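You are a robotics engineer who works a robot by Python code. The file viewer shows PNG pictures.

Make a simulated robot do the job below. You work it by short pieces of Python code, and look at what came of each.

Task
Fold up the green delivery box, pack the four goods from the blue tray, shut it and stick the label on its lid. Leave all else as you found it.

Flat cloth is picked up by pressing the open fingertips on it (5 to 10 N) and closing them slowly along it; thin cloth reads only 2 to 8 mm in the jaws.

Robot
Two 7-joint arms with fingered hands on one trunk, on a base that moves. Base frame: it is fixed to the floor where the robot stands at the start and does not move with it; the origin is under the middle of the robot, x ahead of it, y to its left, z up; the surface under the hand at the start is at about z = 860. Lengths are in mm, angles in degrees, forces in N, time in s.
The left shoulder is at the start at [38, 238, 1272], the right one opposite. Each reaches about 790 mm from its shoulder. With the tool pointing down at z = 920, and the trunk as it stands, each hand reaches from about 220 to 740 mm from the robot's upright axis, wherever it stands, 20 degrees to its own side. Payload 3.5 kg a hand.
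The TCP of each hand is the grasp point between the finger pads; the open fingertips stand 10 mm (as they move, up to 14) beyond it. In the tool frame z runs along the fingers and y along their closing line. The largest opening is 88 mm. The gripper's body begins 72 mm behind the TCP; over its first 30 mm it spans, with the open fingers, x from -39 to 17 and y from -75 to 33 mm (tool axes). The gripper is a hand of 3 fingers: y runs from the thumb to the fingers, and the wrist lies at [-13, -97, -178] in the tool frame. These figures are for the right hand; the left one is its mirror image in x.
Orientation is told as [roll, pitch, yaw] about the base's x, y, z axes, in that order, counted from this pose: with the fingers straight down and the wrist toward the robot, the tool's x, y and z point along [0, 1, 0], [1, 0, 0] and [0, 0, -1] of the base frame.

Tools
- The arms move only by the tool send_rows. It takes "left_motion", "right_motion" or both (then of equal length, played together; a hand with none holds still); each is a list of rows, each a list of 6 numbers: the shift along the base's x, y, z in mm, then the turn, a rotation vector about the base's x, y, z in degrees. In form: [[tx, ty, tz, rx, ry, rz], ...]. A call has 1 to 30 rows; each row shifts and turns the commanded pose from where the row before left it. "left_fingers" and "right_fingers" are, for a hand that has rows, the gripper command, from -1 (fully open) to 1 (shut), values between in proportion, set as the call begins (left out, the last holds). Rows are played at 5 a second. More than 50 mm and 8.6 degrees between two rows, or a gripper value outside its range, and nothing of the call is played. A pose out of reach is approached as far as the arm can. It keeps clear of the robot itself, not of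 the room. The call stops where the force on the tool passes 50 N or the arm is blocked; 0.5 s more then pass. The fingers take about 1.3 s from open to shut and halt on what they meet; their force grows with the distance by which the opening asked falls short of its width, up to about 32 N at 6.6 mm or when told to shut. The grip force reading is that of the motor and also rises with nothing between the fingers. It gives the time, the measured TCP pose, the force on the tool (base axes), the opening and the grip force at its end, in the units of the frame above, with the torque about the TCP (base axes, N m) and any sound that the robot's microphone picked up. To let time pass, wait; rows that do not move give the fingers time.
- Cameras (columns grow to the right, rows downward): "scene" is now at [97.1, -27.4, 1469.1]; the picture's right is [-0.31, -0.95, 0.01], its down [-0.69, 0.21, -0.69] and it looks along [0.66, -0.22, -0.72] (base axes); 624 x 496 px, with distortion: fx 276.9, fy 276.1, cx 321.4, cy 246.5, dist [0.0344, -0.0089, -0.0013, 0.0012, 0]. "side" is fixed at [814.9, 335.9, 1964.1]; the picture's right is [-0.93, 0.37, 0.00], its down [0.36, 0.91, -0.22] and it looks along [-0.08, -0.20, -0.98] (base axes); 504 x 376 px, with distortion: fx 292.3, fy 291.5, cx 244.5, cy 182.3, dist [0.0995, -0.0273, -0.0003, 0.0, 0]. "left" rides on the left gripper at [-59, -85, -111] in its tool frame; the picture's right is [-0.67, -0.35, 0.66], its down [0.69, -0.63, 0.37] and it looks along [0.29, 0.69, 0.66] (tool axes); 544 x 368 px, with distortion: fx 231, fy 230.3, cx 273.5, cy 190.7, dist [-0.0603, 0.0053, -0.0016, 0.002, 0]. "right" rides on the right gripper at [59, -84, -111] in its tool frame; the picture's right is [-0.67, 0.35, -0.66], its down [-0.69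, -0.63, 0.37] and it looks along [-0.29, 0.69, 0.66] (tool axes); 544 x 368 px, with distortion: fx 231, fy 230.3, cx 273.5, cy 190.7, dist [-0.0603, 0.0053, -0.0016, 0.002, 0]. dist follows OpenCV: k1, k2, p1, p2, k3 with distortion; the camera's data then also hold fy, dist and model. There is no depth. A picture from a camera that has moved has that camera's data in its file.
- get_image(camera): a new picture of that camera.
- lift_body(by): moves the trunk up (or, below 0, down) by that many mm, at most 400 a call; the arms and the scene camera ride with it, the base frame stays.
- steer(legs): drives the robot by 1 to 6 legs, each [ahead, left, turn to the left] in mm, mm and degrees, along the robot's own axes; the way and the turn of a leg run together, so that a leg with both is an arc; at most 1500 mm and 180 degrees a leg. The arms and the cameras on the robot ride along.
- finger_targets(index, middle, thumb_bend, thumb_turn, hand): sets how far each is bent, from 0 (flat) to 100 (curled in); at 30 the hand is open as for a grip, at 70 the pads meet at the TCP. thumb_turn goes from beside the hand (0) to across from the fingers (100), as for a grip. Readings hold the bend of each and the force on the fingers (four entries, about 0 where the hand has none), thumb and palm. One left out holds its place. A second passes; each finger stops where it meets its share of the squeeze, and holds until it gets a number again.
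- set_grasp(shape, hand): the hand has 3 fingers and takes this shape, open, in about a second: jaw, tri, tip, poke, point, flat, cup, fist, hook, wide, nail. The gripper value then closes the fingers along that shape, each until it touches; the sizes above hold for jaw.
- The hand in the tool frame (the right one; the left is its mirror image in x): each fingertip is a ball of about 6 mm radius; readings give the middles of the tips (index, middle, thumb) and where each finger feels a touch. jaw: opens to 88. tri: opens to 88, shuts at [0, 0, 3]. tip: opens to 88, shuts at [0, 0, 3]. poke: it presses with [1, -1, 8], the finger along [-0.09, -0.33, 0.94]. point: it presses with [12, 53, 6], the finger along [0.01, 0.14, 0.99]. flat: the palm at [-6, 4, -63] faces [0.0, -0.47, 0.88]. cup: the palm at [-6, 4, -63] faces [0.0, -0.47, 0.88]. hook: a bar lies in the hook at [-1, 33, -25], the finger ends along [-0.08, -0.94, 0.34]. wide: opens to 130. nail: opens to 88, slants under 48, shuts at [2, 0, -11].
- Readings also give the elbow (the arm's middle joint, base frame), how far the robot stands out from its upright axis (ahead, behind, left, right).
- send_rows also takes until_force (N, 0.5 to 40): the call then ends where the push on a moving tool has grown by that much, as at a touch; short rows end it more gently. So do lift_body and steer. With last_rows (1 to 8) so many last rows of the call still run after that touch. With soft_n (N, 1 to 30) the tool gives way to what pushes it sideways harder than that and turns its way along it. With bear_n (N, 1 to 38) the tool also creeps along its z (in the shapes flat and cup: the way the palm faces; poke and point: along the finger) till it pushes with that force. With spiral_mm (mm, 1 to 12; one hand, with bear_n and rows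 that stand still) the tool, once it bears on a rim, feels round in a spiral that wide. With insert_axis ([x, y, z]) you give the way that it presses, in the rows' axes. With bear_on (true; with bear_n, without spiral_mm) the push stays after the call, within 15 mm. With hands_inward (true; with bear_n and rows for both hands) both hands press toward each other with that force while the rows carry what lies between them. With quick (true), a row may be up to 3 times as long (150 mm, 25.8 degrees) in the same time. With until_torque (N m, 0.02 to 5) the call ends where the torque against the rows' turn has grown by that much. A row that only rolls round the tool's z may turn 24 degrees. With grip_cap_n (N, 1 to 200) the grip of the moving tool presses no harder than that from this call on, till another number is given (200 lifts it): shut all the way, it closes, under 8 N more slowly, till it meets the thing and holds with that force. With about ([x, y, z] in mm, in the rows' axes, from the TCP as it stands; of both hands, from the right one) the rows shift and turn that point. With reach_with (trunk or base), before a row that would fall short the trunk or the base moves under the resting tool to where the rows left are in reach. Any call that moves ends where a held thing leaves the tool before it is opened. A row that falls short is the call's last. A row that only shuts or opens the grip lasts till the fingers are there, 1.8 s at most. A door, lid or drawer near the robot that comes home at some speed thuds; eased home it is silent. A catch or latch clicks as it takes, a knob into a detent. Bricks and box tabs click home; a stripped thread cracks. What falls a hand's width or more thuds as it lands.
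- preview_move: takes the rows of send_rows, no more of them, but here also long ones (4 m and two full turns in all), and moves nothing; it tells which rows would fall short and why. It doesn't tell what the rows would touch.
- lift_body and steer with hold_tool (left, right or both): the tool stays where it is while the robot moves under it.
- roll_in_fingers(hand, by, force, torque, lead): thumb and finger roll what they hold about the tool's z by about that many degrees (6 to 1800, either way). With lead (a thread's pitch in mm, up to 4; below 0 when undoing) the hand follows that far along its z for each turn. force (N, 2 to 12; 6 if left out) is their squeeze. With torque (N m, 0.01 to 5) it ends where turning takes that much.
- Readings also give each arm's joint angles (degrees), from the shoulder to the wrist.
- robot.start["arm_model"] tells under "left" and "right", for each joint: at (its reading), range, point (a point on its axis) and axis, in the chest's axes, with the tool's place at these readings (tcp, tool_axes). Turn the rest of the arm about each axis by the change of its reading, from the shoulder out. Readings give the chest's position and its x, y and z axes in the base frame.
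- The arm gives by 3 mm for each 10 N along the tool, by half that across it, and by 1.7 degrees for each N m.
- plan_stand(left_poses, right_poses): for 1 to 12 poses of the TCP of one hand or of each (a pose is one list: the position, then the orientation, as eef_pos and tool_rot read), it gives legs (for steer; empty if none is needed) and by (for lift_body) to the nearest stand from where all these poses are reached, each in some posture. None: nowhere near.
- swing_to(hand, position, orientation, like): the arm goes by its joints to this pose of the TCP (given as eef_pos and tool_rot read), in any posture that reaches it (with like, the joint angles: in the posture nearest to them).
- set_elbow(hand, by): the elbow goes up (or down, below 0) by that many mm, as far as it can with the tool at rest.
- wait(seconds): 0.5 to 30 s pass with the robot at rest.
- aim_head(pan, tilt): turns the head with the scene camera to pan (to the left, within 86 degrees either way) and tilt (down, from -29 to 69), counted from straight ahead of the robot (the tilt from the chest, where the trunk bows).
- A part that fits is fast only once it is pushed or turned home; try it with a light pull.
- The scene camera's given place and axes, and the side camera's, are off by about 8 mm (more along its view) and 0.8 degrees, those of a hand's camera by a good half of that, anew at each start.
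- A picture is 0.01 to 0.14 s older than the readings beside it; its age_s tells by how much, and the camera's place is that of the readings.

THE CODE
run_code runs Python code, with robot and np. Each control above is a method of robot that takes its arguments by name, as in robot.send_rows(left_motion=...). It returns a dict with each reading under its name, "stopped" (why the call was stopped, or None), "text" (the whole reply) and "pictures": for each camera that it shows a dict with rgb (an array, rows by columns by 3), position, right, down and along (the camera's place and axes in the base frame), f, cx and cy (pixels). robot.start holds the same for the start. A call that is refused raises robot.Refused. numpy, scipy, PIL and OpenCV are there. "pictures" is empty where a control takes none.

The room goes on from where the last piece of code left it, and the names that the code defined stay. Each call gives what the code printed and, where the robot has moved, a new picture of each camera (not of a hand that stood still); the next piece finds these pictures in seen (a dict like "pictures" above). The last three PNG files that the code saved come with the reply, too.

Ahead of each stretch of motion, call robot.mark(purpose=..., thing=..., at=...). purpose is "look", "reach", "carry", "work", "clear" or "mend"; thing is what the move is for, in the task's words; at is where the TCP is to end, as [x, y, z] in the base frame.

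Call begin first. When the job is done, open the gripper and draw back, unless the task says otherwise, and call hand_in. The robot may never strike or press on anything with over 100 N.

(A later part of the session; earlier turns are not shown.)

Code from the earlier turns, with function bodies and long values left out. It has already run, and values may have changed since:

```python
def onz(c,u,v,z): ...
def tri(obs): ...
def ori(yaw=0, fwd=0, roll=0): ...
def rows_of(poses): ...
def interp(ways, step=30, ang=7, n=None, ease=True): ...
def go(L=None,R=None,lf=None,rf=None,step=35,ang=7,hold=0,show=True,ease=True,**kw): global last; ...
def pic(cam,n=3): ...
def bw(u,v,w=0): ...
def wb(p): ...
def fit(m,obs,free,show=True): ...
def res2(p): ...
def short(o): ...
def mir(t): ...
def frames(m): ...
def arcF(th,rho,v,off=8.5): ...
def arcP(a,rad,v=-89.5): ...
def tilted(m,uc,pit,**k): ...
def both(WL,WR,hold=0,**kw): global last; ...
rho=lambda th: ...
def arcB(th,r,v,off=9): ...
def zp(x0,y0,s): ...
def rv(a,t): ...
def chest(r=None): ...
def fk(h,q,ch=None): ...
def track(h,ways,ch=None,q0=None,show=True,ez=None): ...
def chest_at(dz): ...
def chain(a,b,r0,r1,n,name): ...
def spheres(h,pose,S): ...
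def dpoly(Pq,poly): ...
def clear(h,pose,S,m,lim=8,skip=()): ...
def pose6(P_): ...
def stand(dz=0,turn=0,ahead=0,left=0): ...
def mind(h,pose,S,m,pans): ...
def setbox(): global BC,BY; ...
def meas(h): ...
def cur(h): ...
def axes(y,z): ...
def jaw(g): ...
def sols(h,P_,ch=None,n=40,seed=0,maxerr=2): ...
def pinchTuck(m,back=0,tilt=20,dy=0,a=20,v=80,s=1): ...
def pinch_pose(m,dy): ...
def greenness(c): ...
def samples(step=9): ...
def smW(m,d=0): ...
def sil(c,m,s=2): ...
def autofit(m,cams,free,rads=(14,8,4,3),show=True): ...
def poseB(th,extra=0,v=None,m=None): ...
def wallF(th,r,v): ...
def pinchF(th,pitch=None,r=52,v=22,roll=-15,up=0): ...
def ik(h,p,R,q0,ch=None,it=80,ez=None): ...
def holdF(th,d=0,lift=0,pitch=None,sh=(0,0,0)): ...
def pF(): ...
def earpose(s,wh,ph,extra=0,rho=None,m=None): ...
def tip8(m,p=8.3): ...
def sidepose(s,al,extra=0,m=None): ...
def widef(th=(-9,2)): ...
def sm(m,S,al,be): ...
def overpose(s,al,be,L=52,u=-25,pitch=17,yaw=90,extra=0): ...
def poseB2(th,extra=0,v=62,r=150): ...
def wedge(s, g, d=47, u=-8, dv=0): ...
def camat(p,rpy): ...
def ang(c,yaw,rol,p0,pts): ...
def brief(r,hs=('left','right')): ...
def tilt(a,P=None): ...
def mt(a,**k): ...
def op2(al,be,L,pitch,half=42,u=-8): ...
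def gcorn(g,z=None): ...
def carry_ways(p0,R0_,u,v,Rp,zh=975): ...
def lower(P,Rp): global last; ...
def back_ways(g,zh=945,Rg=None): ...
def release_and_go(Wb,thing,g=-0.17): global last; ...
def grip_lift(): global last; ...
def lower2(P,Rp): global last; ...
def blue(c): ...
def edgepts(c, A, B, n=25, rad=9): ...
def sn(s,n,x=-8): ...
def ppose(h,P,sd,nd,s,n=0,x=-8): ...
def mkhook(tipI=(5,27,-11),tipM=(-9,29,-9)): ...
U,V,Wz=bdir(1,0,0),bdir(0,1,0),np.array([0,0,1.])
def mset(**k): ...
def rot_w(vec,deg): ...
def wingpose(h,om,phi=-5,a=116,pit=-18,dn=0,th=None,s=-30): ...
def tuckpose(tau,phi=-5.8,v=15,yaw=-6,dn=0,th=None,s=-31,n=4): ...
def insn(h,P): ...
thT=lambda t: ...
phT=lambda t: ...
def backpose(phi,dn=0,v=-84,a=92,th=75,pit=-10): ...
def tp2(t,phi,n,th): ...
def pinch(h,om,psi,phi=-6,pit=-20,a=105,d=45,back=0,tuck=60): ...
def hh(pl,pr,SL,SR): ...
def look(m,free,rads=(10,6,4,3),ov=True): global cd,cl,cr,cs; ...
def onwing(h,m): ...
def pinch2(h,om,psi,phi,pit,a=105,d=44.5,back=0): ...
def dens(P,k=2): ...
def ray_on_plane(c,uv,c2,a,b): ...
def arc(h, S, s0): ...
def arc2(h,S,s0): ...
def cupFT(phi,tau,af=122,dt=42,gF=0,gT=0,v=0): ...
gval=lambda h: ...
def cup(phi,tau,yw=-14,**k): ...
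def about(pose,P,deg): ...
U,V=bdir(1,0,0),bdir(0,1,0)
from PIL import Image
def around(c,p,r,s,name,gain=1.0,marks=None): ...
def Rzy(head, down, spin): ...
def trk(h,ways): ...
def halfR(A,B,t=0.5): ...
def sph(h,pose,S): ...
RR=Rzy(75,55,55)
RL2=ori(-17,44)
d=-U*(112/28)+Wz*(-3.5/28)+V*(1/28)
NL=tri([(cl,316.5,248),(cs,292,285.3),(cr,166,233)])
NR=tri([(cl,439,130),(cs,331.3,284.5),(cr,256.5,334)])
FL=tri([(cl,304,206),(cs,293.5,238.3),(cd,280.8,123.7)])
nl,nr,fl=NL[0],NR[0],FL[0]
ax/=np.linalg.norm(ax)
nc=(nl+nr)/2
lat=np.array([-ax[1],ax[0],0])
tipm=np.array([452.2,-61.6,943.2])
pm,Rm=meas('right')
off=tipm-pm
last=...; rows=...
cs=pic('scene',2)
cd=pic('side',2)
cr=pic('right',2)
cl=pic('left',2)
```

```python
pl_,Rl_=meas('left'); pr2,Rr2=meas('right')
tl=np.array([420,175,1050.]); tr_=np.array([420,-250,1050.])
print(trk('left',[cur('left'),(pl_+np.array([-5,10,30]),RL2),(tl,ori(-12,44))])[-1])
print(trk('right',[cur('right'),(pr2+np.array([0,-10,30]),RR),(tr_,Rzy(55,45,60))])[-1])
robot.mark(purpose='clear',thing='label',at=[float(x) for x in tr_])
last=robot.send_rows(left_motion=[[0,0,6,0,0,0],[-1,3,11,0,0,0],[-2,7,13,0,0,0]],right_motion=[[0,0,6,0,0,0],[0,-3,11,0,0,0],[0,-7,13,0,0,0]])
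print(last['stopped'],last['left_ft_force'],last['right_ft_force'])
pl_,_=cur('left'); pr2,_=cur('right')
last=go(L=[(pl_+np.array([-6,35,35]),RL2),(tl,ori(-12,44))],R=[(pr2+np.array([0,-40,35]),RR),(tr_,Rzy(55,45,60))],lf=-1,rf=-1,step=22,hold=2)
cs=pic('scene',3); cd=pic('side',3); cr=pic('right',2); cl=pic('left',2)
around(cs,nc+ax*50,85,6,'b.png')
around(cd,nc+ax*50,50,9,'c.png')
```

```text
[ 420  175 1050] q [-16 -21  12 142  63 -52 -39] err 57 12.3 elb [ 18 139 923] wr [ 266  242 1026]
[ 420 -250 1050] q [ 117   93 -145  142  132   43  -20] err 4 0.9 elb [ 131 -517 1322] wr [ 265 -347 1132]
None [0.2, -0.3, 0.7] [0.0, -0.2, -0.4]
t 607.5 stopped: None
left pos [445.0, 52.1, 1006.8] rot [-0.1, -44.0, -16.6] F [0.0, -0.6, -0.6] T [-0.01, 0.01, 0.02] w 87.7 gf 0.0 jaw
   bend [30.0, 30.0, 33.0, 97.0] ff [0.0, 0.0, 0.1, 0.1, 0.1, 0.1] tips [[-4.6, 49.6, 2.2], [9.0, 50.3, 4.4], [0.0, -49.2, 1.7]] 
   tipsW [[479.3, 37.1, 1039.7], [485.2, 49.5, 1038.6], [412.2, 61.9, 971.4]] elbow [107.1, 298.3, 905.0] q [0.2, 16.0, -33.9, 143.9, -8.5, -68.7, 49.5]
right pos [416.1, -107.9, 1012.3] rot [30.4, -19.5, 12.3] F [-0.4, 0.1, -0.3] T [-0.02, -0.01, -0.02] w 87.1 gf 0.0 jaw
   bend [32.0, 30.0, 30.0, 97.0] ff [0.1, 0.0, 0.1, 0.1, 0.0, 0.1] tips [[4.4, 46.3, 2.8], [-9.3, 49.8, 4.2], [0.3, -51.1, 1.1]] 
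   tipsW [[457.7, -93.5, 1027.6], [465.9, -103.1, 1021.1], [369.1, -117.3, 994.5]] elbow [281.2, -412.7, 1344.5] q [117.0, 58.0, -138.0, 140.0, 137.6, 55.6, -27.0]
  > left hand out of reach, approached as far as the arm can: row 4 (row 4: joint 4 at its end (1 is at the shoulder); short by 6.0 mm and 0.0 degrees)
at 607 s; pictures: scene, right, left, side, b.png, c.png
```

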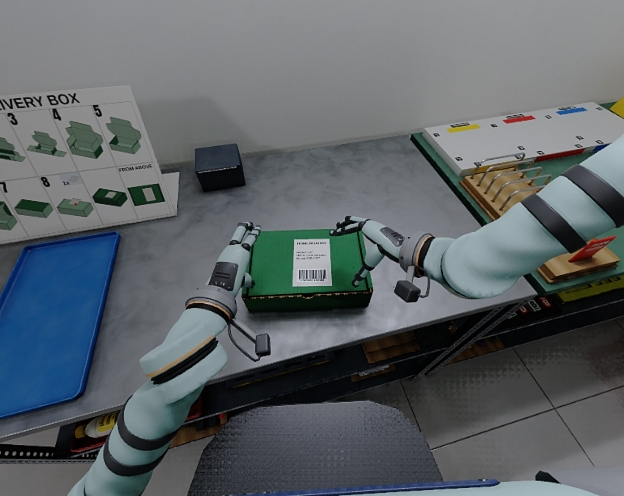

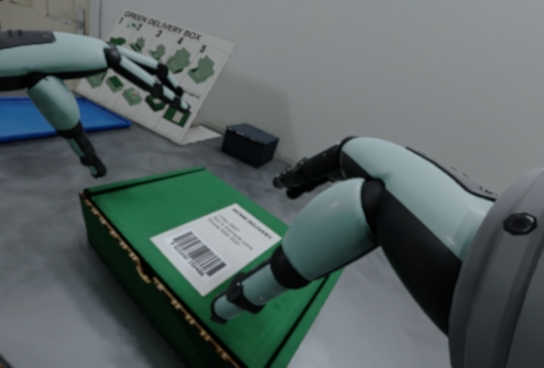

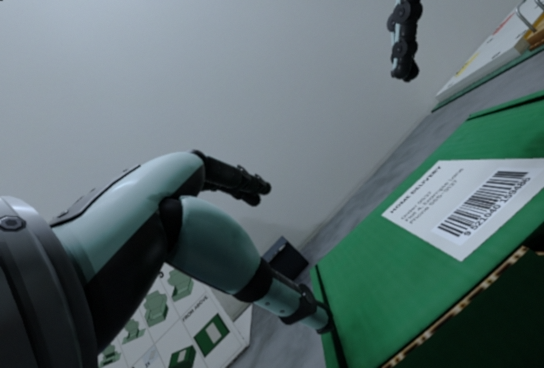

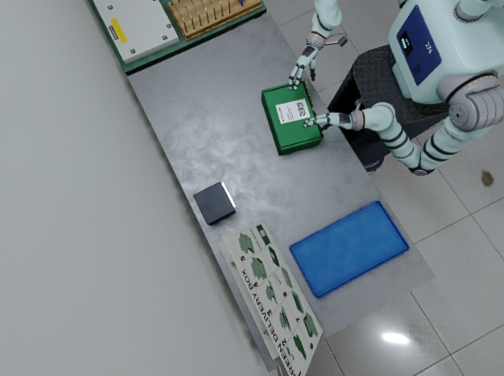

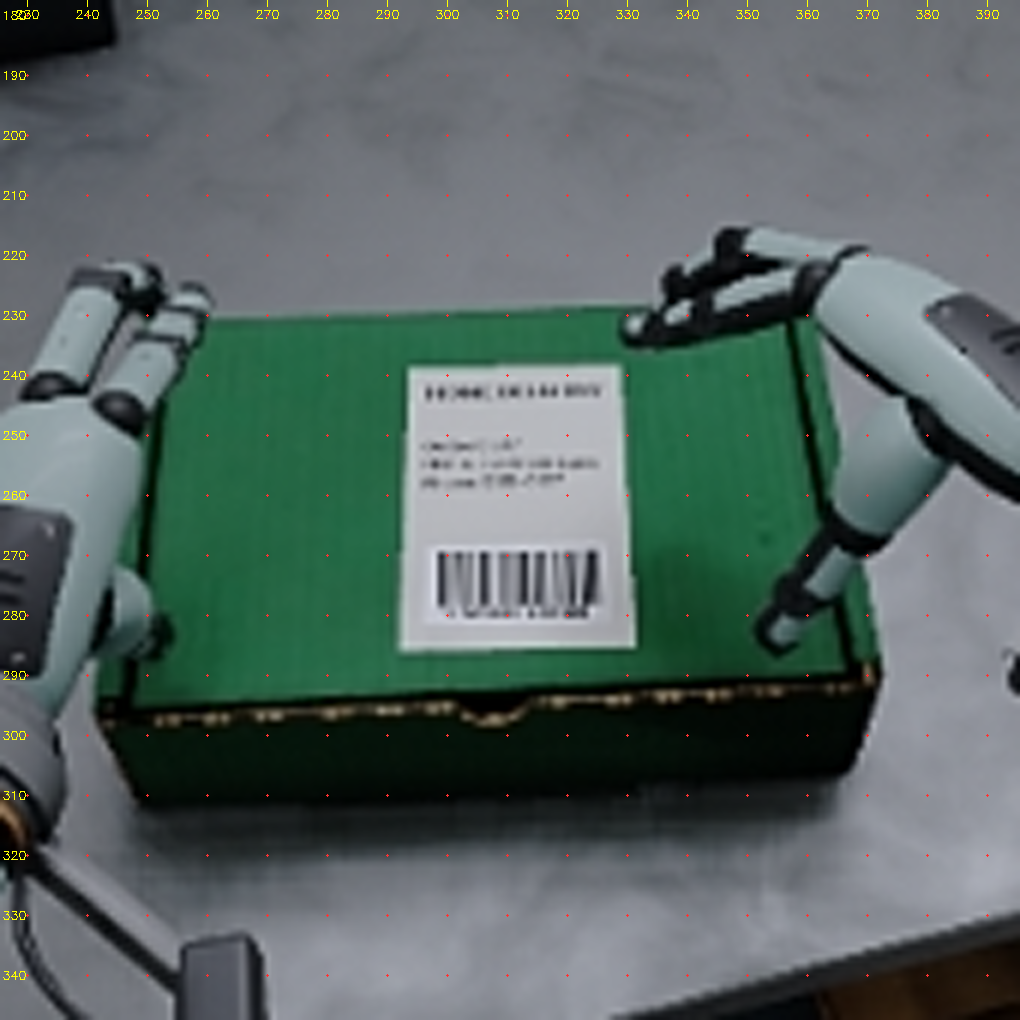

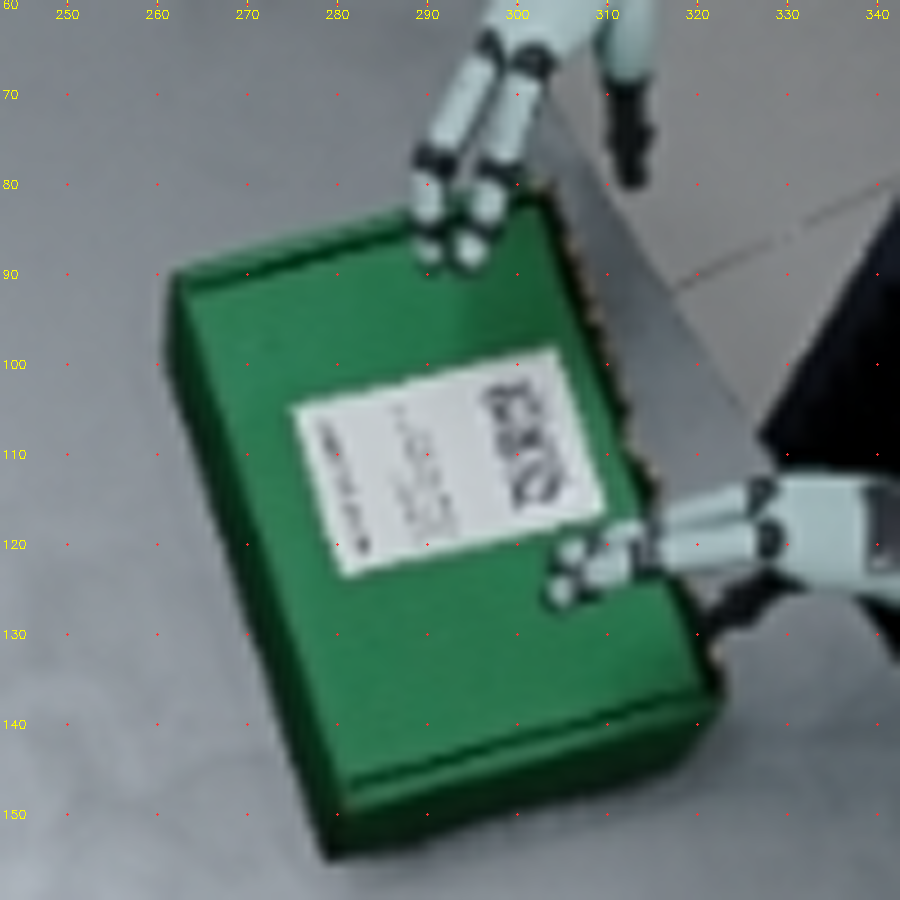

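```python
WL=[(np.array([480,110,1050.]),ori(-12,50)),(np.array([520,220,1075.]),ori(-5,55))]
WR=[(np.array([450,-180,1045.]),Rzy(62,42,62)),(np.array([480,-280,1065.]),Rzy(45,30,70))]
print(trk('left',[cur('left')]+WL)); print(trk('right',[cur('right')]+WR))
rl=rows_of(interp([cur('left')]+WL,step=22,n=10)); rr=rows_of(interp([cur('right')]+WR,step=22,n=10))
print(len(rl),len(rr))
print(robot.preview_move(left_motion=rl,right_motion=rr)['text'])
```

```text
['[ 445   52 1007] q [-19 -21 -22 142  10 -53  -9] err 1 0.2 elb [  9 123 933] wr [ 264  119 1066]', '[ 480  110 1050] q [ -8 -21  -7 142  19 -52 -12] err 13 1.6 elb [ 58 126 921] wr [ 297  158 1077]', '[ 520  220 1075] q [ -1  27   0 142   8 -54  45] err 2 0.2 elb [118 368 931] wr [ 322  251 1096]']
['[ 416 -108 1012] q [ 117   58 -138  140  138   56  -27] err 0 0.0 elb [ 285 -411 1346] wr [ 300 -236 1119]', '[ 450 -180 1045] q [ 113   74 -138  139  132   55  -16] err 0 0.0 elb [ 225 -475 1331] wr [ 300 -293 1122]', '[ 480 -280 1065] q [ 109   86 -137  136  130   63   -6] err 0 0.0 elb [ 170 -510 1314] wr [ 294 -343 1115]']
10 10
left hand would fall short: row 1, 2, 3, 4, 5, 6, 7, 8, 9, 10 (row 1: the arm would meet the robot's body; short by 3.0 mm and 0.0 degrees; another posture of the arm reaches the last pose; with reach_with the robot looks for a place from which the rows are in reach)
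left fingertips at the last pose, as now bent (base frame): [[549.0, 213.0, 1114.0], [552.0, 226.0, 1113.0], [492.0, 222.0, 1033.0]]
right fingertips at the last pose, as now bent (base frame): [[520.0, -301.0, 1081.0], [523.0, -311.0, 1070.0], [442.0, -253.0, 1049.0]]
at 607 s; pictures: scene, side
```

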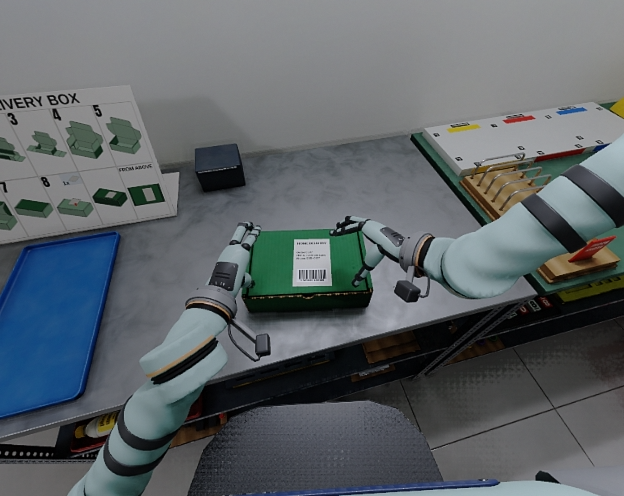

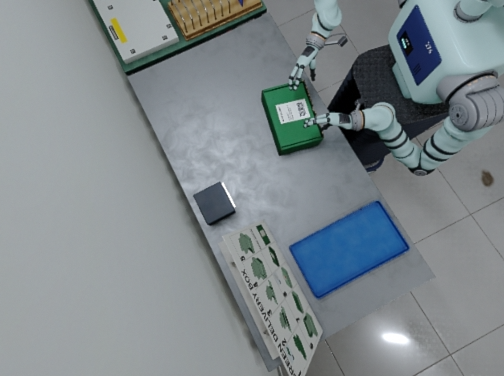

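```python
for WL in ([(np.array([500,95,1025.]),ori(-12,50)),(np.array([560,220,1050.]),ori(0,58))],
           [(np.array([495,85,1015.]),ori(-14,50)),(np.array([560,200,1040.]),ori(-8,58))],
           [(np.array([510,85,1020.]),ori(-14,52)),(np.array([585,210,1050.]),ori(-8,60))]):
    rl=rows_of(interp([cur('left')]+WL,step=22,n=10))
    t=robot.preview_move(left_motion=rl,right_motion=rr)['text']; print(t.split('\n')[0])
    print(trk('left',[cur('left')]+WL)[1:])
```

```text
every row is in reach
['[ 500   95 1025] q [ -7 -19  -8 138  15 -50  -9] err 0 0.0 elb [ 63 134 917] wr [ 308  149 1065]', '[ 560  220 1050] q [  5 -10  13 132  21 -42  -6] err 0 0.0 elb [124 185 903] wr [ 358  233 1062]']
every row is in reach
['[ 495   85 1015] q [ -9 -17 -10 137  16 -47  -9] err 0 0.0 elb [ 54 144 915] wr [ 305  145 1055]', '[ 560  200 1040] q [  3  -2  10 130  30 -40  -7] err 0 0.0 elb [119 223 899] wr [ 362  241 1052]']
every row is in reach
['[ 510   85 1020] q [ -6 -17  -8 135  17 -45 -10] err 0 0.0 elb [ 69 147 912] wr [ 319  146 1053]', '[ 585  210 1050] q [  7   1  12 126  31 -38  -7] err 0 0.0 elb [144 236 901] wr [ 386  251 1055]']
at 607 s; pictures: scene, side
```

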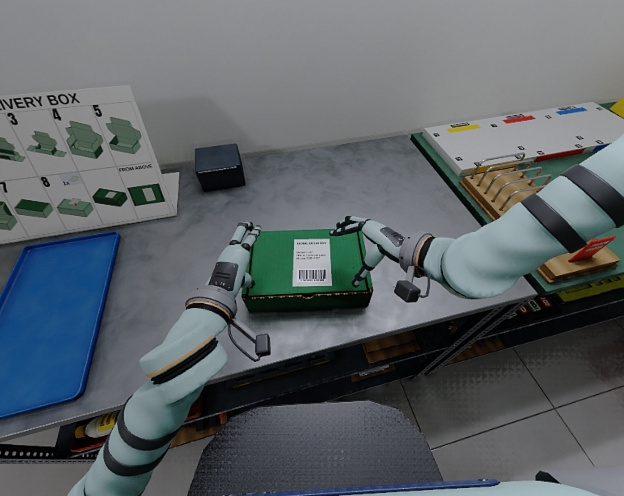

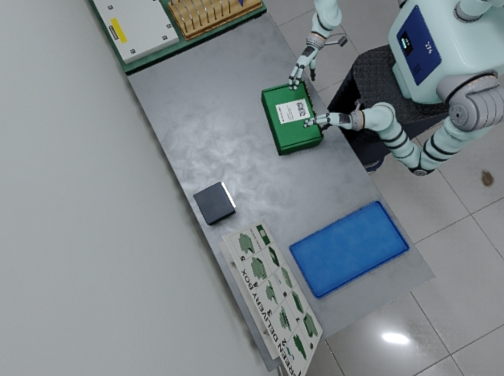

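```python
robot.mark(purpose='clear',thing='box',at=[585.,210.,1050.])
last=robot.send_rows(left_motion=rl,right_motion=rr)
brief(last)
cs=pic('scene',3); cd=pic('side',3); cr=pic('right',2); cl=pic('left',2)
around(cs,nc+ax*50,85,6,'a.png')
Image.fromarray(cs['rgb']).resize((1248,992),Image.LANCZOS).save('b.png')
st=robot.start['pictures']['side']['rgb']
Image.fromarray(np.hstack([st,cd['rgb']])).resize((1512,564),Image.LANCZOS).save('c.png')
```

```text
t 610.5 stopped: None
left pos [583.8, 209.6, 1051.3] rot [-0.1, -60.0, -7.9] F [0.3, 0.0, -0.2] T [-0.02, 0.0, 0.02] w 87.7 gf 0.0 jaw
   bend [30.0, 30.0, 33.0, 97.0] ff [0.1, 0.1, 0.0, 0.1, 0.0, 0.0] tips [[-4.6, 49.6, 2.2], [9.0, 50.3, 4.4], [0.0, -49.2, 1.7]] 
   tipsW [[609.6, 201.4, 1093.2], [613.7, 214.5, 1092.7], [560.9, 212.8, 1007.8]] elbow [159.6, 383.2, 943.7] q [5.9, 32.2, -6.0, 126.5, -8.3, -37.8, 56.4]
right pos [481.5, -280.3, 1065.6] rot [58.8, -17.1, -34.7] F [-0.1, -0.1, 0.2] T [-0.01, 0.01, 0.02] w 87.1 gf 0.1 jaw
   bend [32.0, 30.0, 30.0, 97.0] ff [0.0, 0.0, 0.1, 0.0, 0.1, 0.0] tips [[4.4, 46.3, 2.8], [-9.3, 49.8, 4.2], [0.3, -51.1, 1.1]] 
   tipsW [[520.0, -301.3, 1081.4], [522.4, -310.1, 1070.6], [442.0, -251.6, 1050.3]] elbow [153.3, -521.4, 1295.8] q [98.8, 90.5, -124.6, 137.2, 133.4, 58.7, -10.7]
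at 611 s; pictures: scene, right, left, side, a.png, b.png, c.png
```

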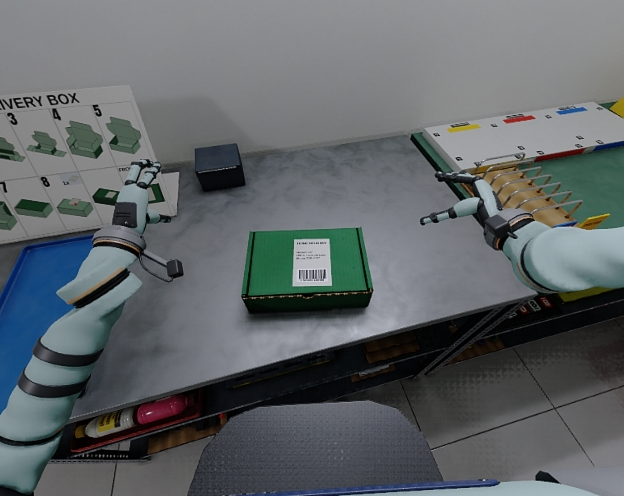

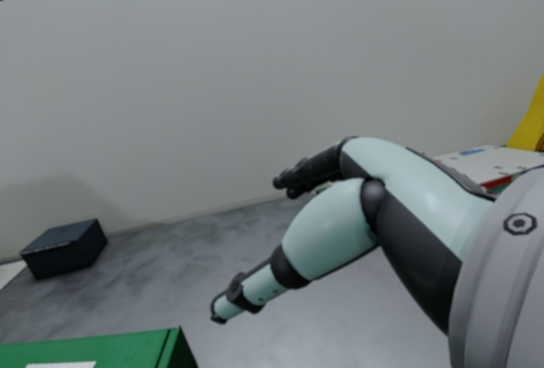

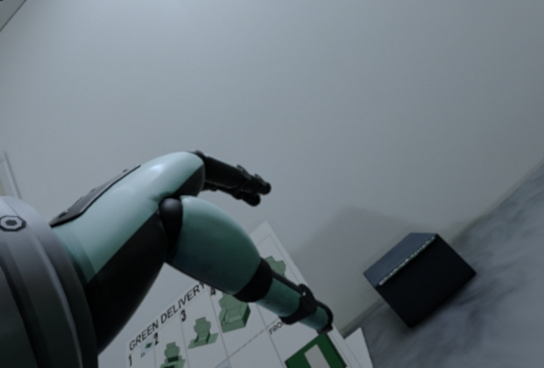

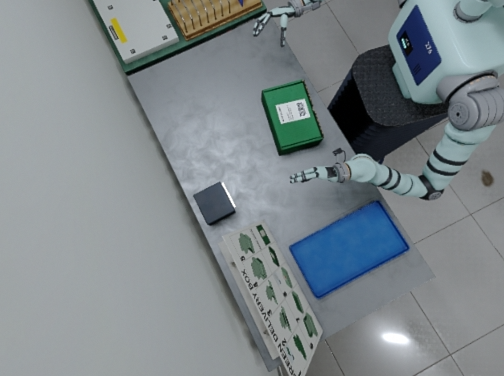

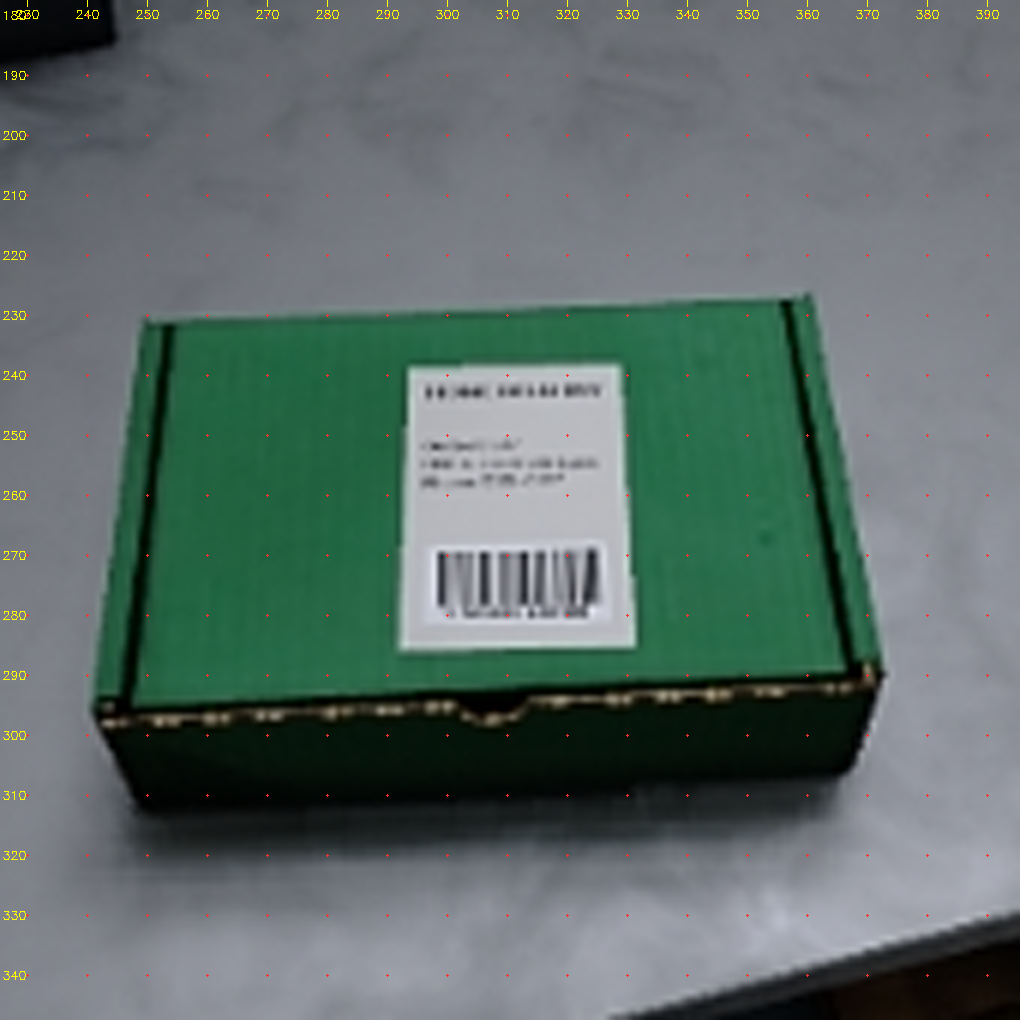

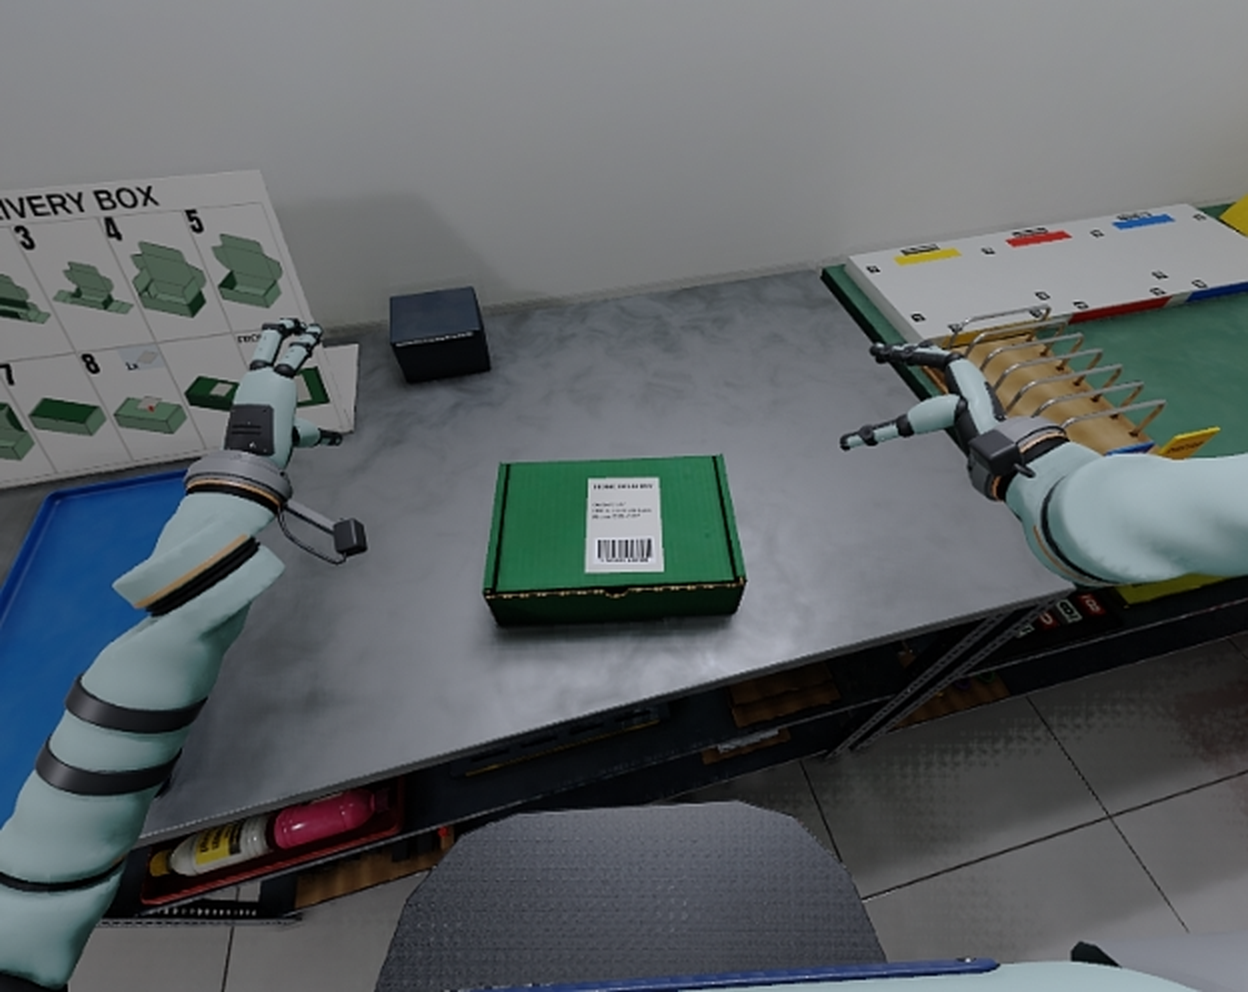

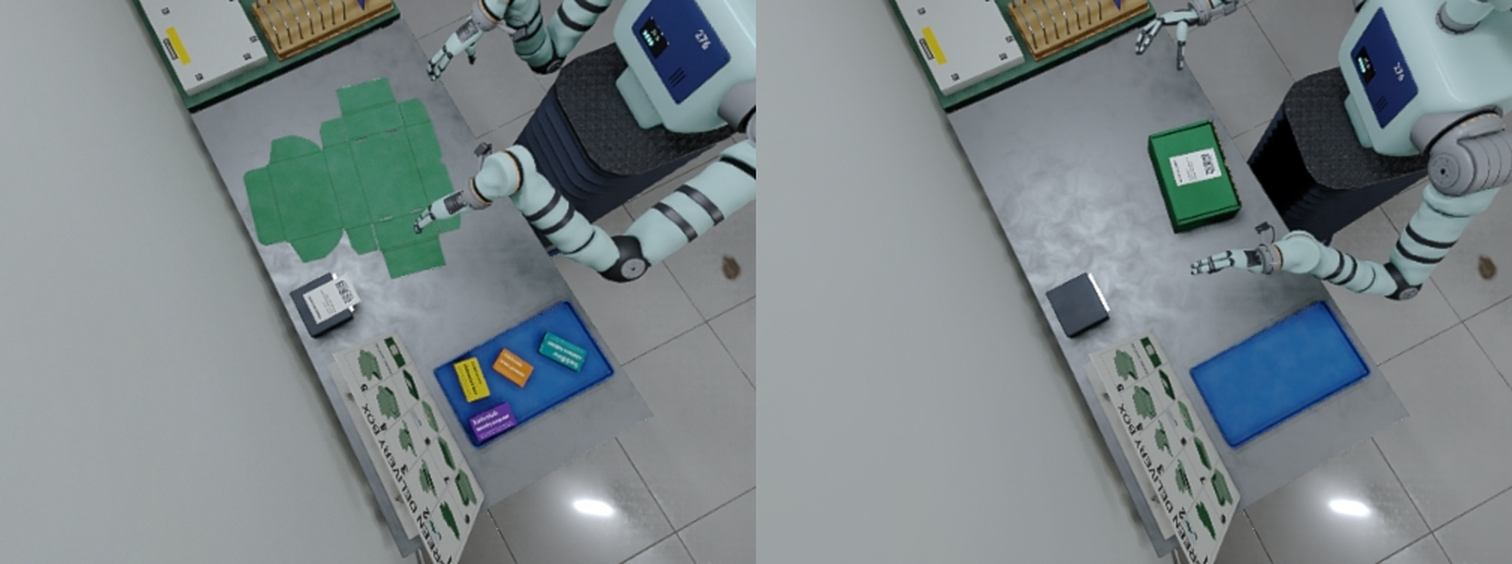

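Request:
hand_in()

```text
Handed in.
```

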